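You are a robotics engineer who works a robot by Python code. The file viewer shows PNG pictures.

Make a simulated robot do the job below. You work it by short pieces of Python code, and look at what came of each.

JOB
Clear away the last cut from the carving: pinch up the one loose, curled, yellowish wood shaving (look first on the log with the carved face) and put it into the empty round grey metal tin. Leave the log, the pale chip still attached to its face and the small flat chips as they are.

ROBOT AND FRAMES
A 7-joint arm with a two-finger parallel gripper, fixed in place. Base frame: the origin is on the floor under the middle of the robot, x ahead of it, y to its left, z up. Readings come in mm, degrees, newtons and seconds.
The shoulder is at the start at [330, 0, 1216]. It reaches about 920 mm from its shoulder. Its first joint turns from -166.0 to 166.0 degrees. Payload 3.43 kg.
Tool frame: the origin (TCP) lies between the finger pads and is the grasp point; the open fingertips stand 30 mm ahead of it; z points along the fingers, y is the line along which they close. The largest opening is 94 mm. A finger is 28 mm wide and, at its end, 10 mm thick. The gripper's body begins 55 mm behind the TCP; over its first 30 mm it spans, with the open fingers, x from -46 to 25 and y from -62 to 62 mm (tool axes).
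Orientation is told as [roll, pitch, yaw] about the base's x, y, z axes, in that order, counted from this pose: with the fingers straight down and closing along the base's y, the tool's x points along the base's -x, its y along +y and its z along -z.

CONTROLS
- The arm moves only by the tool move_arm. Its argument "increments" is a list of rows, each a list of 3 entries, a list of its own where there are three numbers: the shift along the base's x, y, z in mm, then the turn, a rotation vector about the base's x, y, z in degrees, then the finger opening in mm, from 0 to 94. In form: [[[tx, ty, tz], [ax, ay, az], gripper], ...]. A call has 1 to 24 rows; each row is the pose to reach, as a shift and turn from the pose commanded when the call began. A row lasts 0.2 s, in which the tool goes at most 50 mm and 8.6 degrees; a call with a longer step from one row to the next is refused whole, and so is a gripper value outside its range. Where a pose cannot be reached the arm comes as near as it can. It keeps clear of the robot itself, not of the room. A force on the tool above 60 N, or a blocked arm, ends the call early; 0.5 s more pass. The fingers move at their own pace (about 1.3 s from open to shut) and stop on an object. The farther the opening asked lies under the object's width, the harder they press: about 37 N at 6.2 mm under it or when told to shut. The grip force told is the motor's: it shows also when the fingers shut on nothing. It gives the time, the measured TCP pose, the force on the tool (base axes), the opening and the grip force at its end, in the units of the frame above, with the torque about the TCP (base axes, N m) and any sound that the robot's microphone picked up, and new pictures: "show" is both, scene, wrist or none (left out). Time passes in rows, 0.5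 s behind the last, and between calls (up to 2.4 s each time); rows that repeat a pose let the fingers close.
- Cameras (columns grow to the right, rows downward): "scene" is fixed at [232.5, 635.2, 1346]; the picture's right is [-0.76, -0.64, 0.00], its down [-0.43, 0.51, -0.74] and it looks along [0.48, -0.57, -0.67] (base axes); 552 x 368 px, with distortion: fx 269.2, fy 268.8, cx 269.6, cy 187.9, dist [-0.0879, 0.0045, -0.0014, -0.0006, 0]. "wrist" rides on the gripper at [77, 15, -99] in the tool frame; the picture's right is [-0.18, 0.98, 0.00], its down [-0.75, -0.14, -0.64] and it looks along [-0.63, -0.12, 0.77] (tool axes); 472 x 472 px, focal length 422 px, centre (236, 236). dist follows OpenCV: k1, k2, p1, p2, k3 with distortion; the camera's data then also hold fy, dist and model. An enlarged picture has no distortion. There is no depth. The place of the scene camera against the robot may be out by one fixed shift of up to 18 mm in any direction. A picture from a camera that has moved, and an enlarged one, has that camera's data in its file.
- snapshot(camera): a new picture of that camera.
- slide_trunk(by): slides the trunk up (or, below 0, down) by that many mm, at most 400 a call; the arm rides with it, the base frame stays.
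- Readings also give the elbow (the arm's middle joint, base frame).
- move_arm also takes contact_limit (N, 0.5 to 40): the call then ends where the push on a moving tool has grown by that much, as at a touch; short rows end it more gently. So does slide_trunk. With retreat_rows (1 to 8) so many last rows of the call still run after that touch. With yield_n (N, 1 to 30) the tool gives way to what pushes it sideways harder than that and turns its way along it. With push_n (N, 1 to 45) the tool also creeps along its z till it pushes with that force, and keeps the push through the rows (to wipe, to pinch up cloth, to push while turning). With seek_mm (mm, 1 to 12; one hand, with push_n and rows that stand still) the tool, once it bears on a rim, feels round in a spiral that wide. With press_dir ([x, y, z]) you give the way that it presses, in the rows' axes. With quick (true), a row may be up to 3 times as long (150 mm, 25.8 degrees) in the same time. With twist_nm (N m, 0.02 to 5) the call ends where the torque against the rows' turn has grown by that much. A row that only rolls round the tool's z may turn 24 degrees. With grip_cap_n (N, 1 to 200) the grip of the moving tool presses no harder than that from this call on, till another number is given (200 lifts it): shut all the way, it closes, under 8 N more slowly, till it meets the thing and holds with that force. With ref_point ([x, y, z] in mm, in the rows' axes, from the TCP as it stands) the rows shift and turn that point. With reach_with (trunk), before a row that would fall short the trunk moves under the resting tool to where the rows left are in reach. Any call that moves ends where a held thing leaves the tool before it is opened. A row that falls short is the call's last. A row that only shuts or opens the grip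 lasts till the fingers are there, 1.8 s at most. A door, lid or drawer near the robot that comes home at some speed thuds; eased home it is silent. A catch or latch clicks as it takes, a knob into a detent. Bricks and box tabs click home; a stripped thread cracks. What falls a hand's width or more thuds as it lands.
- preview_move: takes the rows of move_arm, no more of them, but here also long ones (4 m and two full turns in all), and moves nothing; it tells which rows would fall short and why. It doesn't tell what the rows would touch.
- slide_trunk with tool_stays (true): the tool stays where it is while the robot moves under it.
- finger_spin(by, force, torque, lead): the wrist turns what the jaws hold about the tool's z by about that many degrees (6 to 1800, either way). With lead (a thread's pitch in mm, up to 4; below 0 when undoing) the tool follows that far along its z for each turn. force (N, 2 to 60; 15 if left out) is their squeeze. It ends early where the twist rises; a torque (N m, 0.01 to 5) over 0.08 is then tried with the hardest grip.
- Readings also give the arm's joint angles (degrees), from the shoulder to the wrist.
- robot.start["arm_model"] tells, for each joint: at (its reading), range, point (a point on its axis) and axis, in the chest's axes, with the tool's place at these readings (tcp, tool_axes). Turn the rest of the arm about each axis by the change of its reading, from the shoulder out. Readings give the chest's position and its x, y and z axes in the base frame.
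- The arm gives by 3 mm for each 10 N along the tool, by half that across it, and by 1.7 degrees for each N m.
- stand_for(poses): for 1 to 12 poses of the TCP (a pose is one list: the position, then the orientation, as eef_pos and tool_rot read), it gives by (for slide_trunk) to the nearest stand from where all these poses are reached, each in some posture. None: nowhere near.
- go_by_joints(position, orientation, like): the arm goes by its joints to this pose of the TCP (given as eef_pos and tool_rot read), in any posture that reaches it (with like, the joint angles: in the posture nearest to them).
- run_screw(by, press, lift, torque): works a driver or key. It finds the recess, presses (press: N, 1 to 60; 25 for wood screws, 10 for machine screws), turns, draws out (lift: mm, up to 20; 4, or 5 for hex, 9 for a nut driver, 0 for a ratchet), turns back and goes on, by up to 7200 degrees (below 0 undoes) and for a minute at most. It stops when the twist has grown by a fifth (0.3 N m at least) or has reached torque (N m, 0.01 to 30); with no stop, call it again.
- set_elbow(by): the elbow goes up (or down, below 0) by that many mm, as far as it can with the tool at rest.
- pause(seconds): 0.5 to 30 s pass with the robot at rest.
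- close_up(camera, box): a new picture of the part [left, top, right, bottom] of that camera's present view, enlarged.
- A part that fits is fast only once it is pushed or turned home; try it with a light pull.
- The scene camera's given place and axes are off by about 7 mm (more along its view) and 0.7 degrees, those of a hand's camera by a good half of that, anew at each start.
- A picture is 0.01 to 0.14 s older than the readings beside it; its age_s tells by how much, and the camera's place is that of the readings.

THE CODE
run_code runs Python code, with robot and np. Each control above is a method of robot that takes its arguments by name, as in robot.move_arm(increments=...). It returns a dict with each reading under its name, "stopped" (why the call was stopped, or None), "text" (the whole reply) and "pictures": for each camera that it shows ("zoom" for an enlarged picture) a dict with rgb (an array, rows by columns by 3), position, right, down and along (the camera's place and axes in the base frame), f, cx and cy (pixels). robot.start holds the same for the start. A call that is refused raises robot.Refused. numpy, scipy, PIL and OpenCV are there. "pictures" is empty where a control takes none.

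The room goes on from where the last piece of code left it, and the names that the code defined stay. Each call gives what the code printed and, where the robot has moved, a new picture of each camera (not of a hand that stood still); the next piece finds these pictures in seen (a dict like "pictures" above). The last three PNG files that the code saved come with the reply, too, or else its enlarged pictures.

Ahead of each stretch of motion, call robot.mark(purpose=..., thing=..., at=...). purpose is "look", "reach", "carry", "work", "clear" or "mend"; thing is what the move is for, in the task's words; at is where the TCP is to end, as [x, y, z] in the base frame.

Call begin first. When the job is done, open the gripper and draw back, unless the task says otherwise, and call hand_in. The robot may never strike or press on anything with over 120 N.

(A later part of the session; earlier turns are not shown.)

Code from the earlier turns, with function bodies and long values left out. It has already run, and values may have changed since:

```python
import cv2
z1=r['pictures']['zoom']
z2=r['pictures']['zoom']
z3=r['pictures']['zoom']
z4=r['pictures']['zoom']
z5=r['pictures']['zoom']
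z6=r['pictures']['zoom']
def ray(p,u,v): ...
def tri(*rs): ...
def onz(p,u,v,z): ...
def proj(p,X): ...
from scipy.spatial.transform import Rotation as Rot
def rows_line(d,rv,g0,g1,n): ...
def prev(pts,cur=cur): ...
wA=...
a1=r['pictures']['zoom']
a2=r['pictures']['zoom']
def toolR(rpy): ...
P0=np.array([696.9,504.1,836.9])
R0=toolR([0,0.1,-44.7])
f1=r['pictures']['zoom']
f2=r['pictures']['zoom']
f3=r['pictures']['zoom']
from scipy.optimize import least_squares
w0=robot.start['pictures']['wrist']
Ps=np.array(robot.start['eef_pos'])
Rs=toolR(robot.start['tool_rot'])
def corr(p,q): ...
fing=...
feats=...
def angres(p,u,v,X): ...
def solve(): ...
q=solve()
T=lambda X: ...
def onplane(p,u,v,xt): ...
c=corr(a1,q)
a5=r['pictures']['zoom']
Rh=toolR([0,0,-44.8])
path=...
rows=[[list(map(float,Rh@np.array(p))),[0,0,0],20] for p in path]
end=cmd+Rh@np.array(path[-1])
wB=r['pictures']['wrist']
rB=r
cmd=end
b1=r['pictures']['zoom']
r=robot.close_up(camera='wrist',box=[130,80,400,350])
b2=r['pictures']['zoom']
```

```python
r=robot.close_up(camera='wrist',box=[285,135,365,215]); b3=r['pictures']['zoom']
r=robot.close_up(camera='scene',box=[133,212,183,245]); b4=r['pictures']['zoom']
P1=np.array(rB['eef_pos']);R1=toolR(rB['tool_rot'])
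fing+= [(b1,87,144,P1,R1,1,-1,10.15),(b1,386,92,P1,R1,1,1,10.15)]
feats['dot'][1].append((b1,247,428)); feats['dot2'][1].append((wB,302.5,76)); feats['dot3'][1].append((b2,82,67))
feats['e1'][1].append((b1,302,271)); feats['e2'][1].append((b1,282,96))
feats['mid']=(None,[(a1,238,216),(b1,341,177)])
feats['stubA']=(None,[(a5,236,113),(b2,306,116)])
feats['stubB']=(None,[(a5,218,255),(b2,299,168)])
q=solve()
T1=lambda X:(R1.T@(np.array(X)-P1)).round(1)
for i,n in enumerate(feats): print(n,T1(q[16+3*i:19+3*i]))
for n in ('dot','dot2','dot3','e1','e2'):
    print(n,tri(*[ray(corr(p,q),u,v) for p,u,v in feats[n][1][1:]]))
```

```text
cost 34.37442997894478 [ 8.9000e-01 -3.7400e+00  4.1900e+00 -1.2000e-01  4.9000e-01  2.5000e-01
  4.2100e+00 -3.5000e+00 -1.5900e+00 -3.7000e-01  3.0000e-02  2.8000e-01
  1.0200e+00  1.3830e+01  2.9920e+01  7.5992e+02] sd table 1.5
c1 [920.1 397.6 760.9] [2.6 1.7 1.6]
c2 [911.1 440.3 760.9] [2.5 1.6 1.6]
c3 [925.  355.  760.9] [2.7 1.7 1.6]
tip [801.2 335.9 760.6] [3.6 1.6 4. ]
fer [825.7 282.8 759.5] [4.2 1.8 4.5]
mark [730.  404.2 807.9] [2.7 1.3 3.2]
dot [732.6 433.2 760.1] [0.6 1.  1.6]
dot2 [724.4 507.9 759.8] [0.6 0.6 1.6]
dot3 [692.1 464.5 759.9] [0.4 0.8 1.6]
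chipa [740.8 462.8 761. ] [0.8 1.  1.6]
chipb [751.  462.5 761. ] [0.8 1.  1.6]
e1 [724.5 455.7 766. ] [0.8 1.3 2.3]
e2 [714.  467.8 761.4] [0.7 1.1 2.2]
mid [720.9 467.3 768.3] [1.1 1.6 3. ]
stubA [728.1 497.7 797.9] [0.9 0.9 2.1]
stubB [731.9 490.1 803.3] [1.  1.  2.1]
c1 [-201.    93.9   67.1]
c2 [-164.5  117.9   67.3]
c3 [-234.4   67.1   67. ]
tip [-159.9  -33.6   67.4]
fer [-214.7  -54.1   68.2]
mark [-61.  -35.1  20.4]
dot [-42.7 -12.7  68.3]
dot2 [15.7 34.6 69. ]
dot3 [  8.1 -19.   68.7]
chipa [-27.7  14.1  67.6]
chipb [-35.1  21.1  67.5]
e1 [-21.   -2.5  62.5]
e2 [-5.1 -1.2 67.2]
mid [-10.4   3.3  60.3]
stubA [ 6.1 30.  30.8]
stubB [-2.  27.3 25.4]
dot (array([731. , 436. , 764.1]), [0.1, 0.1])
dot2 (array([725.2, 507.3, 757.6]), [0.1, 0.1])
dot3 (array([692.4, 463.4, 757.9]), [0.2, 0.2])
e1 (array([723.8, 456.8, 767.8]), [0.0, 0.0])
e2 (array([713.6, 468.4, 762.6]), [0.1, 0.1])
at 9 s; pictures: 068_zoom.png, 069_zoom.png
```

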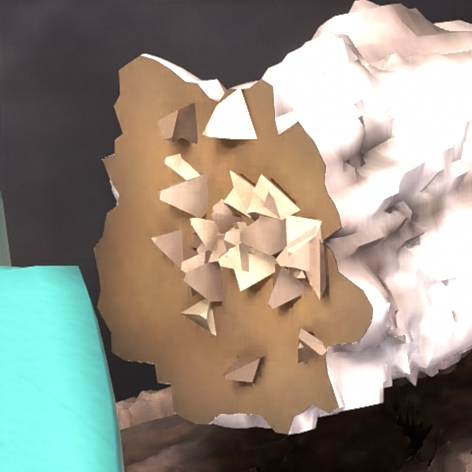

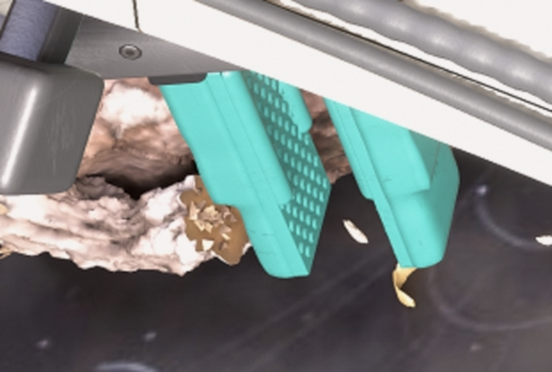

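```python
def plane(p,a,b):
    o,d1=ray(corr(p,q),*a); _,d2=ray(corr(p,q),*b); n=np.cross(d1,d2); n/=np.linalg.norm(n)
    return R1.T@n, (R1.T@n)@(R1.T@(o-P1))
def inter(pl1,pl2,y):
    A=np.array([pl1[0],pl2[0],[0,1,0]]); return np.linalg.solve(A,[pl1[1],pl2[1],y]).round(1)
fa=plane(a2,(200,364),(120,386)); fb=plane(b2,(192,286),(130,305)); fs=plane(z4,(170,302),(270,275))
print('face edge',inter(fa,fb,0),inter(fs,fb,0))
sa=plane(a2,(250,312),(120,352)); sb=plane(b2,(192,261),(128,282))
print('silh',inter(sa,sb,0),sa,sb)
for rad in (25,28,32):
    A=np.array([sa[0],sb[0],[0,1,0]]); sg=np.sign(sa[0][0]),np.sign(sb[0][0])
    print(rad,np.linalg.solve(A,[sa[1]-sg[0]*rad,sb[1]-sg[1]*rad,0]).round(1))
for (u,v),(u2,v2) in [((234,115),(120,70)),((223,183),(104,158)),((218,253),(95,250)),((221,297),(98,305)),((236,338),(114,355))]:
    X,e=tri(ray(corr(a5,q),u,v),ray(corr(b3,q),u2,v2)); print('stub',T1(X),e)
```

```text
face edge [-34.9   0.   32.9] [-42.1   0.   41.5]
silh [-40.9   0.   49.9] (array([ 0.71991871, -0.15934439,  0.67551937]), np.float64(4.2254552490491015)) (array([ 0.77591633, -0.16751468,  0.60818803]), np.float64(-1.4237105851120702))
25 [-60.4   0.   33.6]
28 [-62.8   0.   31.7]
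32 [-65.9   0.   29.1]
stub [ 6.1 30.  30.5] [0.1, 0.1]
stub [ 1.3 28.5 29. ] [0.1, 0.1]
stub [-4.2 27.4 28. ] [0.1, 0.1]
stub [-7.2 27.1 26.5] [0.1, 0.1]
stub [-9.9 27.7 25. ] [0.1, 0.1]
at 9 s; pictures: none, as the robot has not moved
```

```python
path=[(-1.5,0.1,1.5),(-4,0.2,5),(-6.5,0.3,9),(-8.5,0.4,13.5),(-9.7,0.4,18),(-10,0.4,22.5),(-10,0.4,27),(-10,0.4,31),(-10,0.4,33.7),(-10,0.4,35.5),(-10,0.4,36.5)]
rows=[[list(map(float,Rh@np.array(p))),[0,0,0],16] for p in path]
end=P1+Rh@np.array(path[-1])
robot.mark(purpose='reach',thing='loose curled wood shaving',at=list(map(float,end)))
r=robot.move_arm(increments=rows,contact_limit=2.5,show='both'); print(r['text']); wC=r['pictures']['wrist']; rC=r
r=robot.close_up(camera='wrist',box=[170,125,280,235]); c1=r['pictures']['zoom']
r=robot.close_up(camera='scene',box=[140,215,190,248]); c2=r['pictures']['zoom']
```

```text
time_s: 11.7
eef_pos: [717.7, 464.5, 793.3]
tool_rot: [0.1, 0.2, -44.7]
wrist_force: [-0.4, -0.4, 0.4]
moment: [-0.01, 0.0, 0.03]
opening: 16.1
finger_force: 0.1
joint angles: [-82.6, 76.2, 67.9, 63.1, -67.1, -102.6, 69.5]
elbow: [409.4, 354.4, 941.1]
joints allow a turn about the tool's z of: [100.0, -250.0]
trunk travel left (down, up): [-211.0, 399.0]
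chest position: [330.4, -0.1, 1016.8]
chest axes: [[1.0, 0.0, -0.0002], [0.0, 1.0, -0.0002], [0.0002, 0.0002, 1.0]]
at 12 s; pictures: scene, wrist, 071_zoom.png, 072_zoom.png
```

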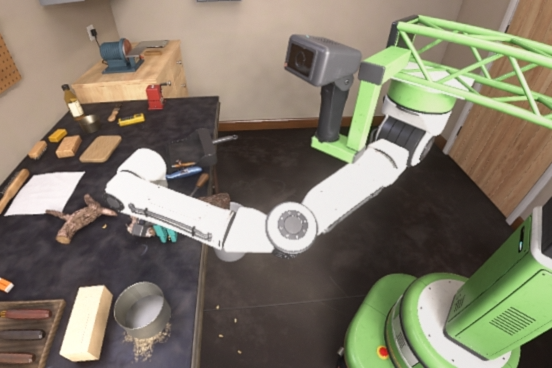

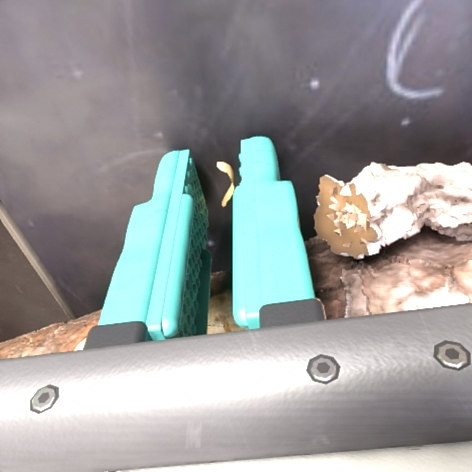

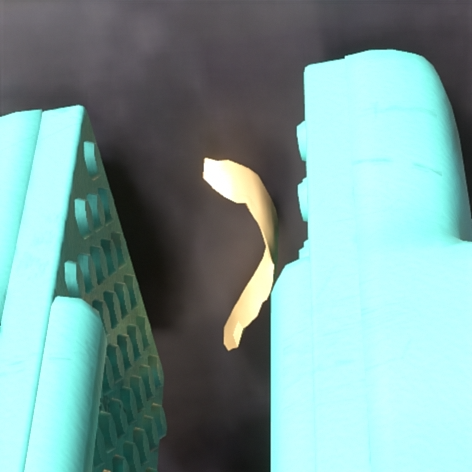

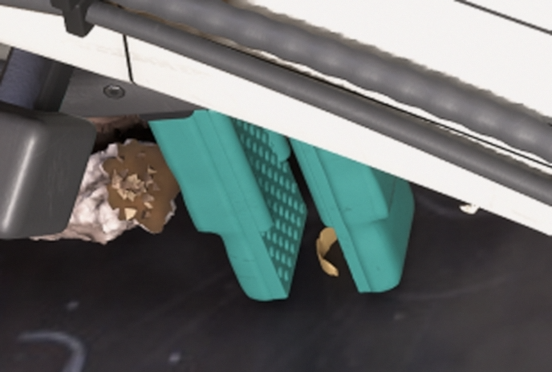

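```python
P2=np.array(rC['eef_pos']);R2=toolR(rC['tool_rot'])
def blob(p,u,v,k=5):
    g=cv2.GaussianBlur(p['rgb'].astype(float).mean(2),(0,0),1.2); u=int(u);v=int(v)
    s=g[v-k:v+k+1,u-k:u+k+1]; w=np.clip(s-(s.max()+s.min())/2,0,None); yy,xx=np.mgrid[v-k:v+k+1,u-k:u+k+1]
    return (w*xx).sum()/w.sum()+.5,(w*yy).sum()/w.sum()+.5
fing+= [(c1,81,105,P2,R2,1,-1,8.05),(c1,304,67,P2,R2,1,1,8.05),(c2,288,299,P2,R2,1,1,8.05),(c2,360,293,P2,R2,1,-1,8.05),(b4,309,276,P1,R1,1,1,10.15)]
feats['dot2'][1].append((wC,*blob(wC,315,85))); feats['dot3'][1].append((wC,*blob(wC,77,73)))
feats['e1'][1].append((c1,229,349)); feats['e2'][1].append((c1,205,159))
feats['mid'][1].append((c1,268,248))
feats['dot4']=(0,[(wA,*blob(wA,400,161)),(wB,*blob(wB,442,95)),(wC,*blob(wC,467,107,4))])
feats['dot5']=(0,[(f2,443,290),(wB,*blob(wB,377,106)),(wC,*blob(wC,405,120))])
del feats['dot4']
q=solve()
T2=lambda X:(R2.T@(np.array(X)-P2)).round(1)
for n in ('dot2','dot3','dot5','e1','e2','mid'):
    i=list(feats).index(n)
    print(n,T2(q[16+3*i:19+3*i]),tri(*[ray(corr(p,q),u,v) for p,u,v in feats[n][1] if p['position'][2]<1300]))
```

```text
cost 3931.931943260226 [-3.9470e+01  1.0070e+01  1.2250e+01 -7.1000e-01  3.8800e+00  4.0700e+00
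  7.0900e+00 -8.8000e-01  3.6700e+00  7.9000e-01 -1.2600e+00 -1.3000e-01
  4.3000e-01  1.3190e+01  2.9580e+01  7.7334e+02] sd table 1.2
c1 [886.5 384.9 773.5] [2.1 1.3 1.4]
c2 [879.7 425.8 773.4] [2.  1.3 1.4]
c3 [889.5 344.3 773.5] [2.1 1.3 1.4]
tip [799.2 325.5 743.7] [3.2 1.3 3.6]
fer [819.3 271.9 745.3] [3.7 1.5 4.1]
mark [735.3 397.  787. ] [2.4 1.1 2.9]
dot [725.8 441.7 771.4] [0.5 0.8 1.3]
dot2 [719.9 509.6 771.1] [0.4 0.4 1.3]
dot3 [677.7 478.8 783.6] [0.3 0.6 1.2]
chipa [731.7 470.8 773.5] [0.6 0.8 1.3]
chipb [740.8 470.6 773.5] [0.7 0.8 1.3]
e1 [725.1 453.  760.4] [0.7 1.2 2.2]
e2 [714.2 466.1 757.4] [0.6 1.  2.1]
mid [722.7 462.9 759.5] [1.  1.6 3. ]
stubA [729.8 494.3 791.8] [0.9 0.9 2.1]
stubB [733.8 486.4 797. ] [1.  1.  2.1]
dot5 [749.5 516.4 771.6] [0.6 0.5 1.3]
dot2 [30.1 33.6 22.4] (array([724.5, 506.1, 756.4]), [0.9, 0.7, 1.3])
dot3 [ 38.5 -18.    9.8] (array([677.9, 507.1, 839.5]), [5.7, 8.3, 3.8])
dot5 [13.8 59.2 21.9] (array([755.7, 514.1, 759.8]), [0.8, 0.7, 0.9])
e1 [-13.5  -3.   32.8] (array([725.1, 452.6, 760. ]), [1.0, 0.3, 1.2])
e2 [ 3.4 -1.4 35.9] (array([714.6, 464.8, 755.3]), [1.0, 0.2, 1.3])
mid [-4.8  2.3 33.8] (array([721.9, 463.9, 761.5]), [1.0, 0.3, 1.1])
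at 12 s; pictures: none, as the robot has not moved
```

```python
feats['dot3'][1].pop()
q=solve()
for n in ('dot2','dot3','dot5','e1','e2','mid'):
    i=list(feats).index(n)
    obs=[o for o in feats[n][1] if o[0]['position'][2]<1300]
    print(n,T2(q[16+3*i:19+3*i]),tri(*[ray(corr(p,q),u,v) for p,u,v in obs]),tri(*[ray(corr(p,q),u,v) for p,u,v in obs[-2:]]))
for w,P,R in ((w0,Ps,Rs),(wA,P0,R0),(a1,P0,R0),(wB,P1,R1),(b1,P1,R1),(b3,P1,R1),(wC,P2,R2),(c1,P2,R2),(seen['wrist'],P2,R2)): print(R.T@(w['position']-P),R.T@w['along'])
```

```text
cost 74.58476524504464 [-2.4000e+00 -8.0400e+00  1.6040e+01 -7.2000e-01  4.4000e-01  2.8000e-01
  2.4200e+00 -1.7000e+00 -1.4800e+00  2.5000e-01  5.2000e-01  6.0000e-01
  1.0200e+00  1.3630e+01  2.9960e+01  7.6027e+02] sd table 1.3
c1 [913.3 401.1 761.4] [2.3 1.4 1.4]
c2 [904.8 443.4 761.4] [2.2 1.4 1.4]
c3 [917.8 359.1 761.3] [2.3 1.4 1.4]
tip [795.9 340.1 761.2] [3.4 1.3 3.8]
fer [821.3 287.3 758.3] [4.  1.5 4.3]
mark [725.  407.2 810.2] [2.5 1.  3. ]
dot [732.2 434.2 760.3] [0.5 0.8 1.4]
dot2 [724.3 508.7 760.2] [0.5 0.5 1.4]
dot3 [691.9 465.  760.1] [0.4 0.7 1.4]
chipa [740.4 463.7 761.2] [0.7 0.8 1.4]
chipb [750.5 463.4 761.2] [0.8 0.8 1.4]
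e1 [725.  455.3 763.9] [0.8 1.2 2.2]
e2 [714.2 467.9 760. ] [0.6 1.  2.1]
mid [721.6 466.4 765.3] [1.1 1.5 3. ]
stubA [728.7 496.9 796.5] [0.9 0.9 2.1]
stubB [732.7 489.  801.7] [1.  1.  2.1]
dot5 [757.9 516.2 760.4] [0.7 0.5 1.4]
dot2 [26.3 35.9 33.3] (array([724.6, 508.4, 759.3]), [0.0, 0.5, 0.5]) (array([723. , 509.2, 763.7]), [0.5, 0.5])
dot3 [ 18.6 -17.8  33.3] (array([692.7, 462.8, 755.7]), [0.1, 0.1]) (array([692.7, 462.8, 755.7]), [0.1, 0.1])
dot5 [ 7.7 64.9 33. ] (array([757.3, 516.3, 761.5]), [0.1, 0.4, 0.3]) (array([755.8, 516.6, 764. ]), [0.4, 0.4])
e1 [-11.7  -1.5  29.3] (array([724.7, 455.6, 764.7]), [0.2, 0.2, 0.4]) (array([727.2, 451.9, 757.7]), [0.1, 0.1])
e2 [ 4.8 -0.1 33.3] (array([714. , 468.2, 760.8]), [0.2, 0.3, 0.5]) (array([717.6, 462.5, 747.9]), [0.0, 0.0])
mid [-1.6  4.1 28. ] (array([721.4, 466.7, 766.1]), [0.2, 0.3, 0.5]) (array([725.4, 461.3, 754.6]), [0.0, 0.0])
[ 77.47370204  15.1352401  -98.9       ] [-0.63079484 -0.11810112  0.7669    ]
[  78.09494179   14.47960518 -100.663852  ] [-0.63223786 -0.11934123  0.7654977 ]
[  78.09494179   14.47960518 -100.663852  ] [-0.63223786 -0.11934123  0.7654977 ]
[ 76.49713382  14.85565116 -99.20780285] [-0.63308414 -0.11989582  0.76478669]
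[ 76.49713382  14.85565116 -99.20780285] [-0.63308414 -0.11989582  0.76478669]
[ 76.49713382  14.85565116 -99.20780285] [-0.63308414 -0.11989582  0.76478669]
[ 77.12535095  16.48547484 -99.30276613] [-0.63173899 -0.12080959  0.7656898 ]
[ 77.12535095  16.48547484 -99.30276613] [-0.63173899 -0.12080959  0.7656898 ]
[ 77.12535095  16.48547484 -99.30276613] [-0.63173899 -0.12080959  0.7656898 ]
at 12 s; pictures: none, as the robot has not moved
```

```python
robot.mark(purpose='reach',thing='loose curled wood shaving',at=[718.5,464.0,790.0])
rows=[[list(map(float,Rh@np.array([-min(1.5,0.5*i),0,0.75*i]))),[0,0,0],16] for i in range(1,10)]
r=robot.move_arm(increments=rows,contact_limit=2,show='wrist'); print(r['text'],r['stopped']); rD=r
r=robot.close_up(camera='wrist',box=[170,125,280,235]); d1=r['pictures']['zoom']
r=robot.close_up(camera='scene',box=[140,215,190,248]); d2=r['pictures']['zoom']
```

```text
time_s: 13.7
eef_pos: [719.7, 462.9, 789.6]
tool_rot: [0.0, 0.2, -44.7]
wrist_force: [-0.7, -1.1, 1.9]
moment: [-0.01, 0.01, 0.0]
opening: 15.6
finger_force: 0.0
joint angles: [-82.3, 75.8, 67.9, 63.0, -66.8, -102.4, 69.5]
elbow: [413.8, 355.6, 940.3]
joints allow a turn about the tool's z of: [100.0, -250.0]
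trunk travel left (down, up): [-212.0, 398.0]
chest position: [330.3, -0.1, 1016.8]
chest axes: [[1.0, 0.0001, -0.0001], [-0.0001, 1.0, -0.0001], [0.0001, 0.0001, 1.0]]
stopped in row 7: the force on the tool changed by as much as was asked; the commanded pose now lies on the row's line, as far along as the tool got stopped in row 7: the force on the tool changed by as much as was asked; the commanded pose now lies on the row's line, as far along as the tool got
at 14 s; pictures: scene, wrist, 075_zoom.png, 076_zoom.png
```

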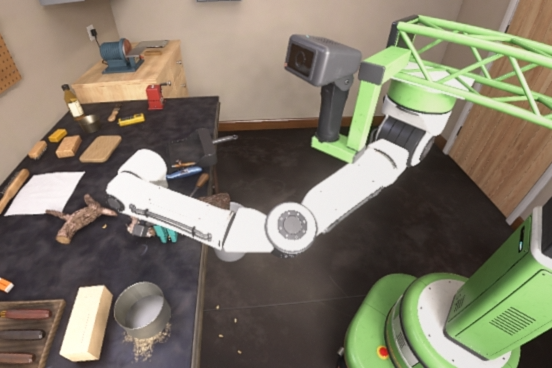

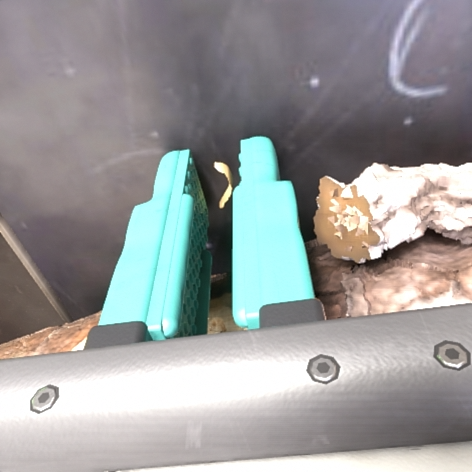

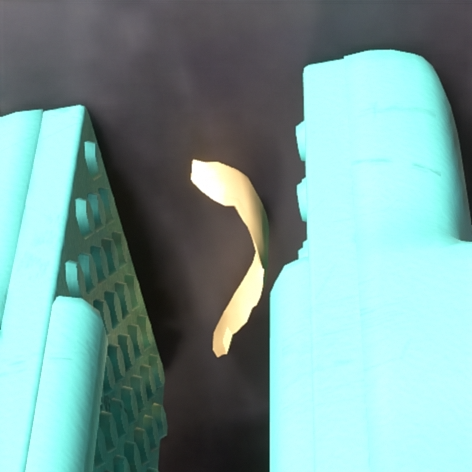

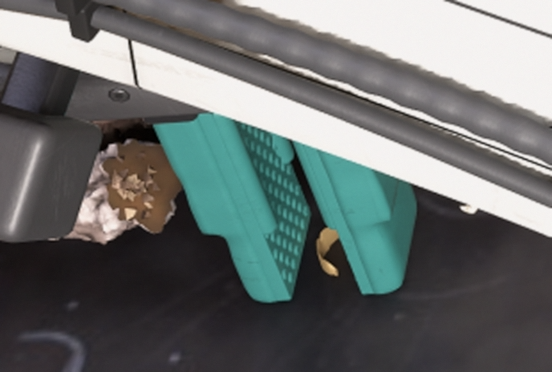

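```python
robot.mark(purpose='reach',thing='loose curled wood shaving',at=[719.7,462.9,790.3])
r=robot.move_arm(increments=[[[0,0,0.8],[0,0,0],0],[[0,0,0.8],[0,0,0],0]],grip_cap_n=6,show='wrist'); print(r['text']); rE=r
r=robot.close_up(camera='wrist',box=[170,125,280,235]); e1=r['pictures']['zoom']
r=robot.close_up(camera='scene',box=[140,215,190,248]); e2=r['pictures']['zoom']
r=robot.close_up(camera='scene',box=[100,275,190,345]); e3=r['pictures']['zoom']
```

```text
time_s: 15.5
eef_pos: [719.4, 464.8, 791.1]
tool_rot: [-0.1, 0.1, -44.7]
wrist_force: [-0.7, -0.5, 1.4]
moment: [-0.04, -0.04, 0.01]
opening: 4.5
finger_force: 7.7
joint angles: [-82.3, 75.9, 67.8, 62.8, -66.9, -102.5, 69.7]
elbow: [413.8, 355.6, 940.3]
joints allow a turn about the tool's z of: [100.0, -250.0]
trunk travel left (down, up): [-212.0, 398.0]
chest position: [330.3, -0.2, 1016.8]
chest axes: [[1.0, 0.0, -0.0001], [0.0, 1.0, -0.0001], [0.0001, 0.0001, 1.0]]
at 16 s; pictures: scene, wrist, 079_zoom.png, 080_zoom.png, 081_zoom.png
```

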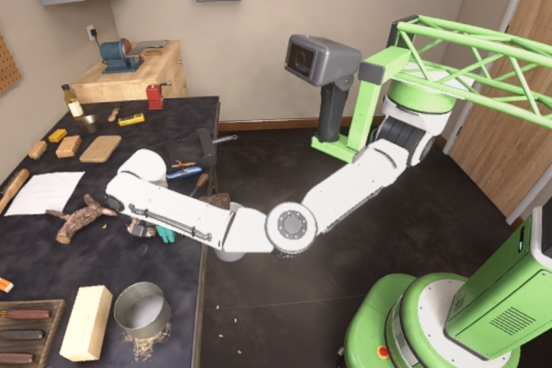

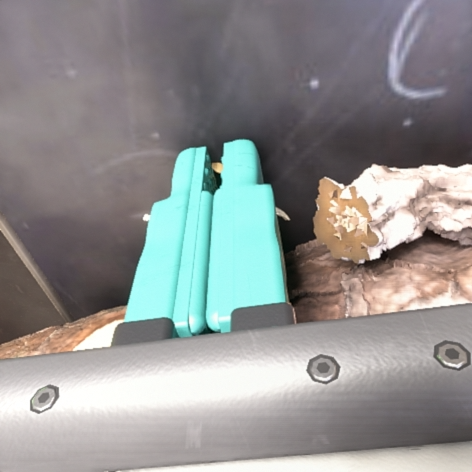

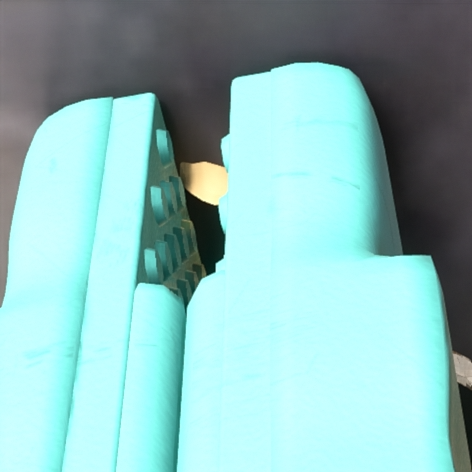

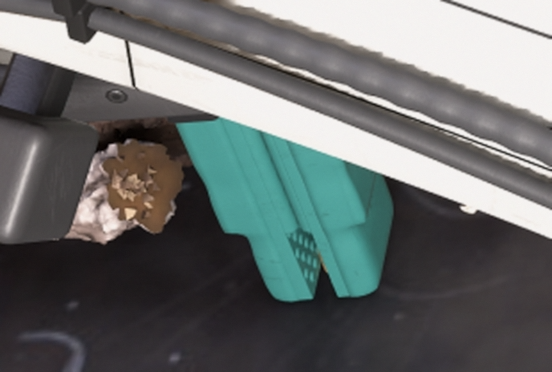

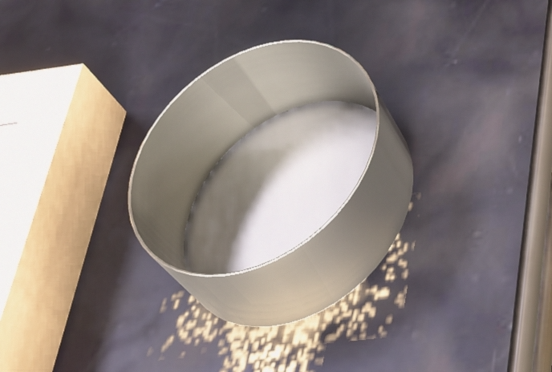

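```python
def circ(P):
    P=np.array(P);A=np.c_[2*P[:,:2],np.ones(len(P))]; s=np.linalg.lstsq(A,(P[:,:2]**2).sum(1),rcond=None)[0]
    return s[:2].round(1),np.sqrt(s[2]+s[0]**2+s[1]**2).round(1)
ce=corr(e3,q)
print('base',circ([onz(ce,u,v,760) for u,v in [(215,316),(255,326),(310,316),(365,275),(403,220),(413,175),(330,100),(270,118),(215,170),(187,240)]]))
for h in (805,810,815,820,825,830):
    print(h,circ([onz(ce,u,v,h) for u,v in [(129,200),(150,255),(210,275),(290,252),(355,185),(378,115),(355,62),(300,41),(230,57),(165,115)]]))
cb=corr(z2,q)
print('block base',onz(cb,141,97,760),onz(cb,72,341,760),[ (h,onz(cb,110,65,h)) for h in (790,800,810,820)])
cur=np.array(rE['eef_pos'])
for z in (860,870):
  for lean in (0,10,15,20):
    rv=np.array([0.93,-0.37,0])*lean
    print(z,lean,prev([[715,465,840,0,0,0],[660,530,z,*(rv*.5)],[580,625,z,*rv],[580,625,810,*rv]],cur))
```

```text
base (array([584.4, 621.8]), np.float64(48.3))
805 (array([593.3, 621.5]), np.float64(49.5))
810 (array([590.1, 621.5]), np.float64(49.0))
815 (array([586.8, 621.5]), np.float64(48.5))
820 (array([583.6, 621.5]), np.float64(48.1))
825 (array([580.4, 621.6]), np.float64(47.6))
830 (array([577.1, 621.6]), np.float64(47.2))
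block base [688.1 650.7 760. ] [583.9 740.9 760. ] [(790, array([701.2, 651.9, 790. ])), (800, array([692.9, 651.4, 800. ])), (810, array([684.7, 650.9, 810. ])), (820, array([676.4, 650.4, 820. ]))]
860 0 would fall short: row 3 (row 3: the arm would meet the robot's body; short by 31.0 mm and 0.0 degrees; another posture of the arm reaches the last pose; with reach_with the robot looks for a place from which the rows are in reach)
860 10 every row is in reach
860 15 every row is in reach
860 20 every row is in reach
870 0 would fall short: row 3 (row 3: the arm would meet the robot's body; short by 21.0 mm and 0.0 degrees; another posture of the arm reaches the last pose; with reach_with the robot looks for a place from which the rows are in reach)
870 10 every row is in reach
870 15 every row is in reach
870 20 every row is in reach
at 16 s; pictures: scene, wrist
```

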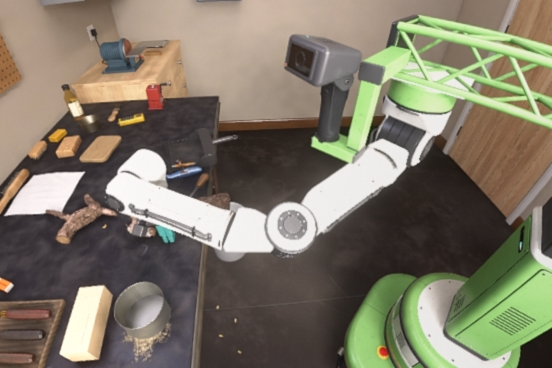

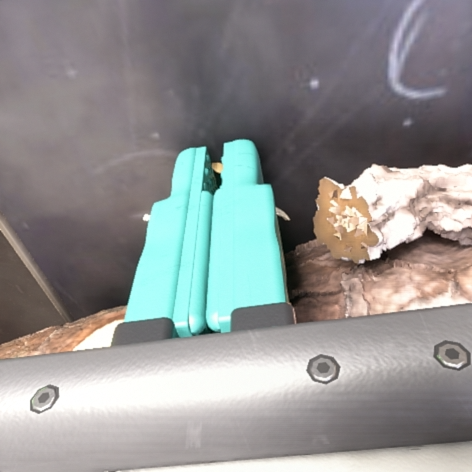

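```python
rv=np.array([0.93,-0.37,0])*11
tgt=np.array([580,613,872.])
C=[cur,cur+[-2,0,75],np.array([690,495,895.]),np.array([610,580,885.]),tgt]
from math import comb
bez=lambda C,s:sum(comb(len(C)-1,i)*(1-s)**(len(C)-1-i)*s**i*np.array(c,float) for i,c in enumerate(C))
rows=[];n=15
for i in range(1,n+1):
    t=i/n; s=3*t*t-2*t**3; a=np.clip((s-0.12)/0.88,0,1)
    rows.append([list(map(float,bez(C,s)-cur)),list(map(float,rv*a)),0])
print(np.array([r_[0] for r_ in rows]).round()+cur.round())
t=robot.preview_move(increments=rows)['text']; print(t)
if t.startswith('every'):
    robot.mark(purpose='carry',thing='loose curled wood shaving',at=[582,617,801])
    r=robot.move_arm(increments=rows,show='both'); print(r['text']); rF=r; wF=r['pictures']['wrist']
    r=robot.close_up(camera='wrist',box=[170,125,280,235]); g1=r['pictures']['zoom']
    r=robot.close_up(camera='scene',box=[115,175,245,262]); g2=r['pictures']['zoom']
```

```text
[[719. 465. 795.]
 [718. 465. 805.]
 [716. 467. 819.]
 [712. 471. 835.]
 [705. 478. 851.]
 [695. 490. 864.]
 [680. 505. 874.]
 [662. 524. 880.]
 [643. 545. 882.]
 [624. 565. 882.]
 [608. 583. 880.]
 [595. 597. 877.]
 [586. 606. 874.]
 [581. 611. 873.]
 [580. 613. 872.]]
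every row is in reach
time_s: 18.9
eef_pos: [580.4, 612.2, 872.4]
tool_rot: [10.2, 4.7, -44.6]
wrist_force: [0.0, 1.1, -0.3]
moment: [0.03, 0.0, 0.01]
opening: 4.5
finger_force: 7.6
joint angles: [-96.6, 82.1, 61.2, 57.7, -62.1, -99.0, 91.0]
elbow: [322.5, 371.1, 981.4]
joints allow a turn about the tool's z of: [80.0, -270.0]
trunk travel left (down, up): [-212.0, 398.0]
chest position: [330.3, -0.1, 1017.1]
chest axes: [[1.0, 0.0, -0.0001], [0.0, 1.0, -0.0002], [0.0001, 0.0002, 1.0]]
at 19 s; pictures: scene, wrist, 094_zoom.png, 095_zoom.png
```

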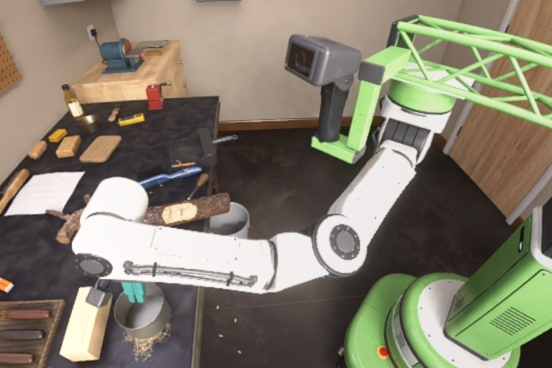

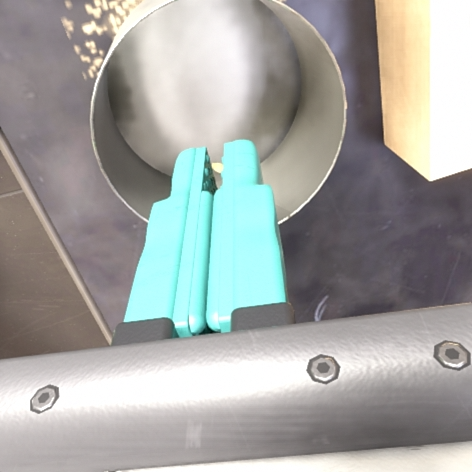

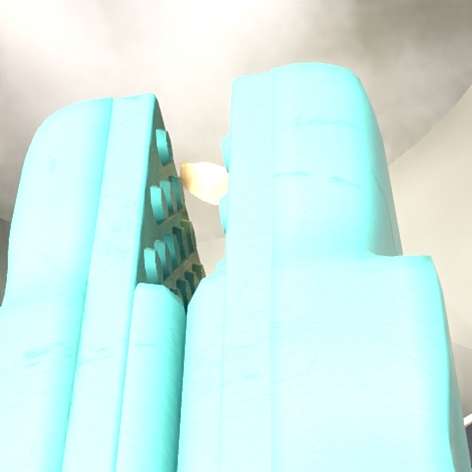

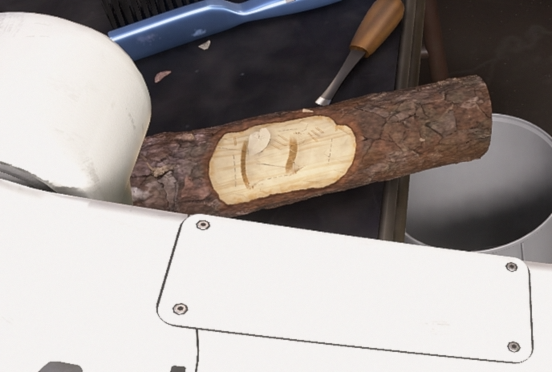

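```python
cw=corr(wF,q)
for h in (812,819,826):
    print(h,circ([onz(cw,u,v,h) for u,v in [(90,115),(103,170),(145,218),(282,221),(330,170),(346,105),(325,42),(285,5),(115,38)]]))
print('bottom',circ([onz(cw,u,v,762) for u,v in [(108,85),(125,138),(165,172),(270,152),(301,75),(285,22),(125,30)]]))
P3=np.array(rF['eef_pos']);R3=toolR(rF['tool_rot'])
print('tip',P3+R3@[0,0,30]); 
d=np.array([1,3,-72.])
print('tip corners',[(P3+d+R3@[x,y,30]).round() for x in(-14,14) for y in (-21,21)])
print('finger at rim',[np.linalg.norm((P3+d+R3@[x,y,-22])[:2]-[584,622]).round() for x in(-14,14) for y in (-28,28)])
print('body',[(P3+d+R3@[x,y,-55]).round() for x in(-46,25) for y in (-62,62)])
print(robot.preview_move(increments=rows_line(d,[0,0,0],0,0,8))['text'])
```

```text
812 (array([582.3, 625.4]), np.float64(51.8))
819 (array([580.1, 627. ]), np.float64(49.6))
826 (array([577.9, 628.5]), np.float64(47.4))
bottom (array([580.1, 628.3]), np.float64(48.1))
tip [582.40760912 617.68139124 842.97341583]
tip corners [array([579., 596., 766.]), array([608., 625., 774.]), array([559., 616., 768.]), array([588., 645., 776.])]
finger at rim [np.float64(42.0), np.float64(26.0), np.float64(39.0), np.float64(19.0)]
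body [array([567., 530., 840.]), array([654., 616., 862.]), array([516., 580., 845.]), array([603., 665., 867.])]
every row is in reach
at 19 s; pictures: scene, wrist
```

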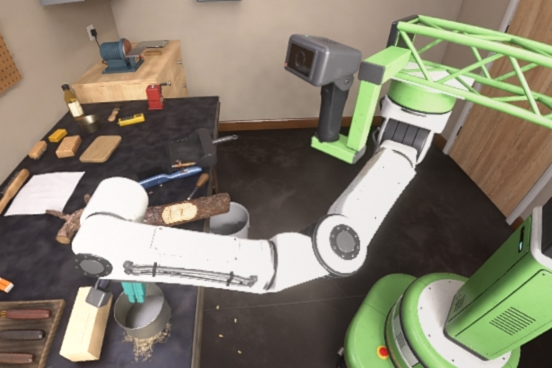

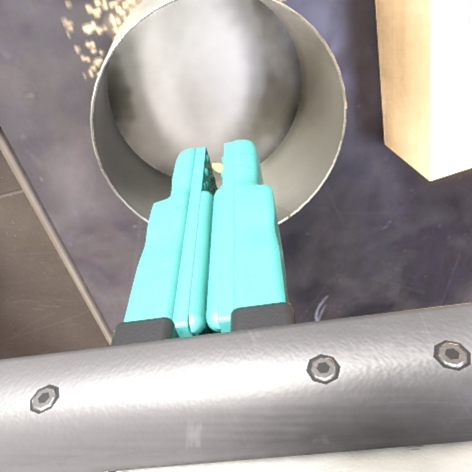

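```python
d=np.array([1,13,-72.])
rows=rows_line(d,[0,0,0],0,0,8)
t=robot.preview_move(increments=rows)['text']; print(t)
if t.startswith('every'):
    robot.mark(purpose='carry',thing='loose curled wood shaving',at=list(map(float,P3+d)))
    r=robot.move_arm(increments=rows,contact_limit=4); print(r['text'])
    if r['stopped'] is None:
        robot.mark(purpose='clear',thing='loose curled wood shaving',at=list(map(float,P3+d)))
        r=robot.move_arm(increments=[[[0,0,0],[0,0,0],24]],show='both'); print(r['text']); rG=r
        r=robot.close_up(camera='wrist',box=[150,105,300,255])
```

```text
every row is in reach
time_s: 22.4
eef_pos: [581.5, 624.3, 798.7]
tool_rot: [10.1, 4.3, -44.4]
wrist_force: [-0.4, 0.5, -0.6]
moment: [0.01, 0.01, -0.01]
opening: 4.5
finger_force: 7.8
joint angles: [-96.1, 77.2, 64.2, 53.8, -60.3, -91.9, 93.4]
elbow: [325.9, 367.0, 951.8]
joints allow a turn about the tool's z of: [80.0, -320.0]
trunk travel left (down, up): [-212.0, 398.0]
chest position: [330.3, -0.1, 1017.0]
chest axes: [[1.0, 0.0, -0.0001], [0.0, 1.0, -0.0002], [0.0001, 0.0002, 1.0]]
time_s: 23.4
eef_pos: [580.5, 625.3, 798.6]
tool_rot: [10.1, 4.3, -44.4]
wrist_force: [-0.1, 0.0, 0.4]
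mean force: [0.02, 0.14, 0.19]
moment: [0.01, -0.01, -0.01]
opening: 23.5
finger_force: 0.0
joint angles: [-96.1, 77.3, 64.2, 53.8, -60.3, -92.0, 93.4]
elbow: [325.9, 367.0, 951.8]
joints allow a turn about the tool's z of: [80.0, -320.0]
trunk travel left (down, up): [-212.0, 398.0]
chest position: [330.3, -0.1, 1017.0]
chest axes: [[1.0, 0.0, -0.0001], [0.0, 1.0, -0.0002], [0.0001, 0.0002, 1.0]]
at 23 s; pictures: scene, wrist, 102_zoom.png
```

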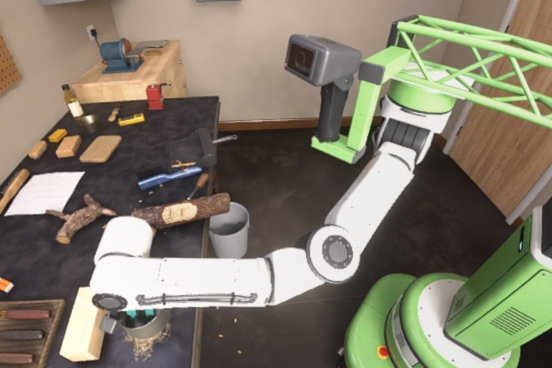

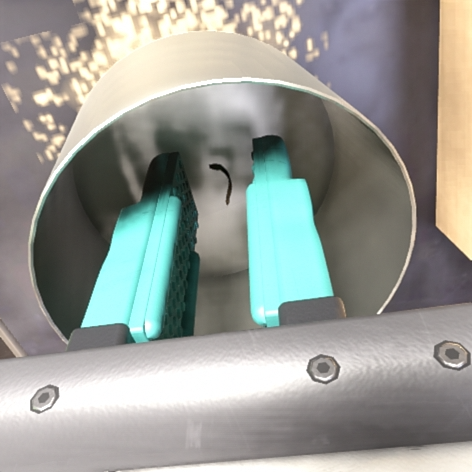

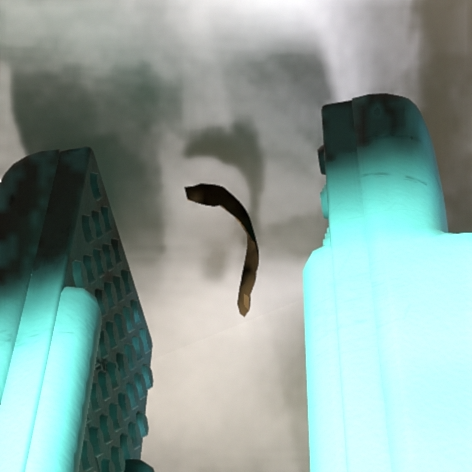

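```python
cur=np.array(rG['eef_pos'])
for tgt in ([535,530,930],[530,520,915],[525,510,900]):
    tgt=np.array(tgt,float)
    C=[cur,cur+[0,-2,60],cur+[-2,-8,95],cur+[-10,-28,110],tgt]
    rows=[];n=12
    for i in range(1,n+1):
        t=i/n; s=3*t*t-2*t**3; p=bez(C,s)
        rows.append([list(map(float,p-cur)),[0,0,0],24 if p[2]<880 else 70])
    t=robot.preview_move(increments=rows)['text']; print(tgt,t)
    if t.startswith('every'):
        print(np.array([r_[0] for r_ in rows]).round())
        robot.mark(purpose='clear',thing='round grey metal tin',at=list(map(float,tgt)))
        r=robot.move_arm(increments=rows,show='both'); print(r['text'])
        robot.close_up(camera='scene',box=[100,275,190,345])
        robot.close_up(camera='scene',box=[115,175,245,262])
        break
```

```text
[535. 530. 930.] every row is in reach
[[ -0.  -0.   5.]
 [ -0.  -1.  17.]
 [ -0.  -2.  34.]
 [ -1.  -4.  53.]
 [ -3.  -9.  71.]
 [ -6. -16.  86.]
 [-11. -28.  99.]
 [-18. -42. 110.]
 [-27. -60. 119.]
 [-36. -77. 125.]
 [-43. -90. 130.]
 [-46. -95. 131.]]
time_s: 26.4
eef_pos: [534.9, 531.3, 930.4]
tool_rot: [10.3, 4.3, -44.5]
wrist_force: [-1.0, -0.5, -0.7]
moment: [0.03, 0.0, 0.04]
opening: 69.7
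finger_force: 0.1
joint angles: [-109.9, 89.3, 69.1, 80.9, -78.8, -101.6, 76.7]
elbow: [235.6, 357.2, 1026.0]
joints allow a turn about the tool's z of: [90.0, -250.0]
trunk travel left (down, up): [-212.0, 398.0]
chest position: [330.3, -0.1, 1017.0]
chest axes: [[1.0, 0.0, -0.0001], [0.0, 1.0, -0.0002], [0.0001, 0.0002, 1.0]]
at 26 s; pictures: scene, wrist, 106_zoom.png, 107_zoom.png
```

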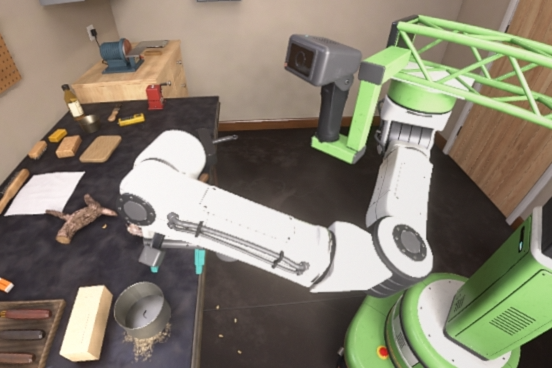

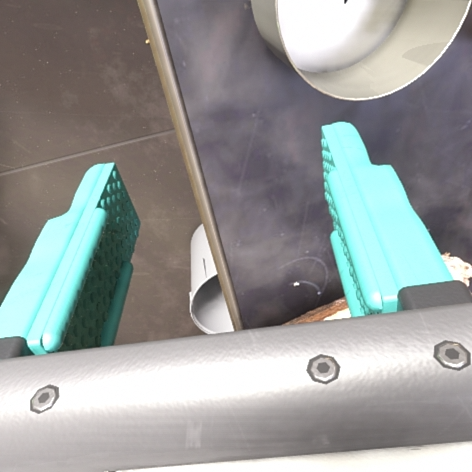

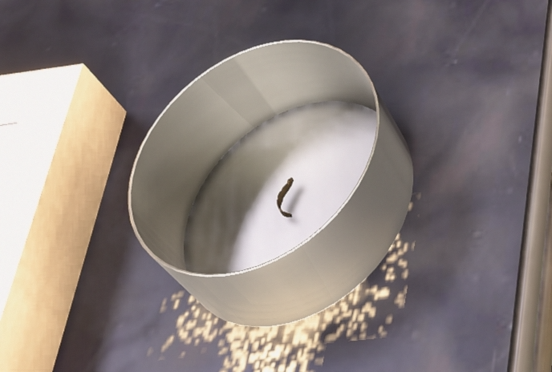

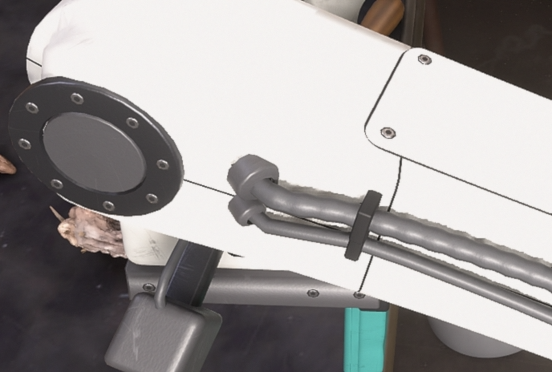

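Request:
hand_in()

```text
Handed in.
```

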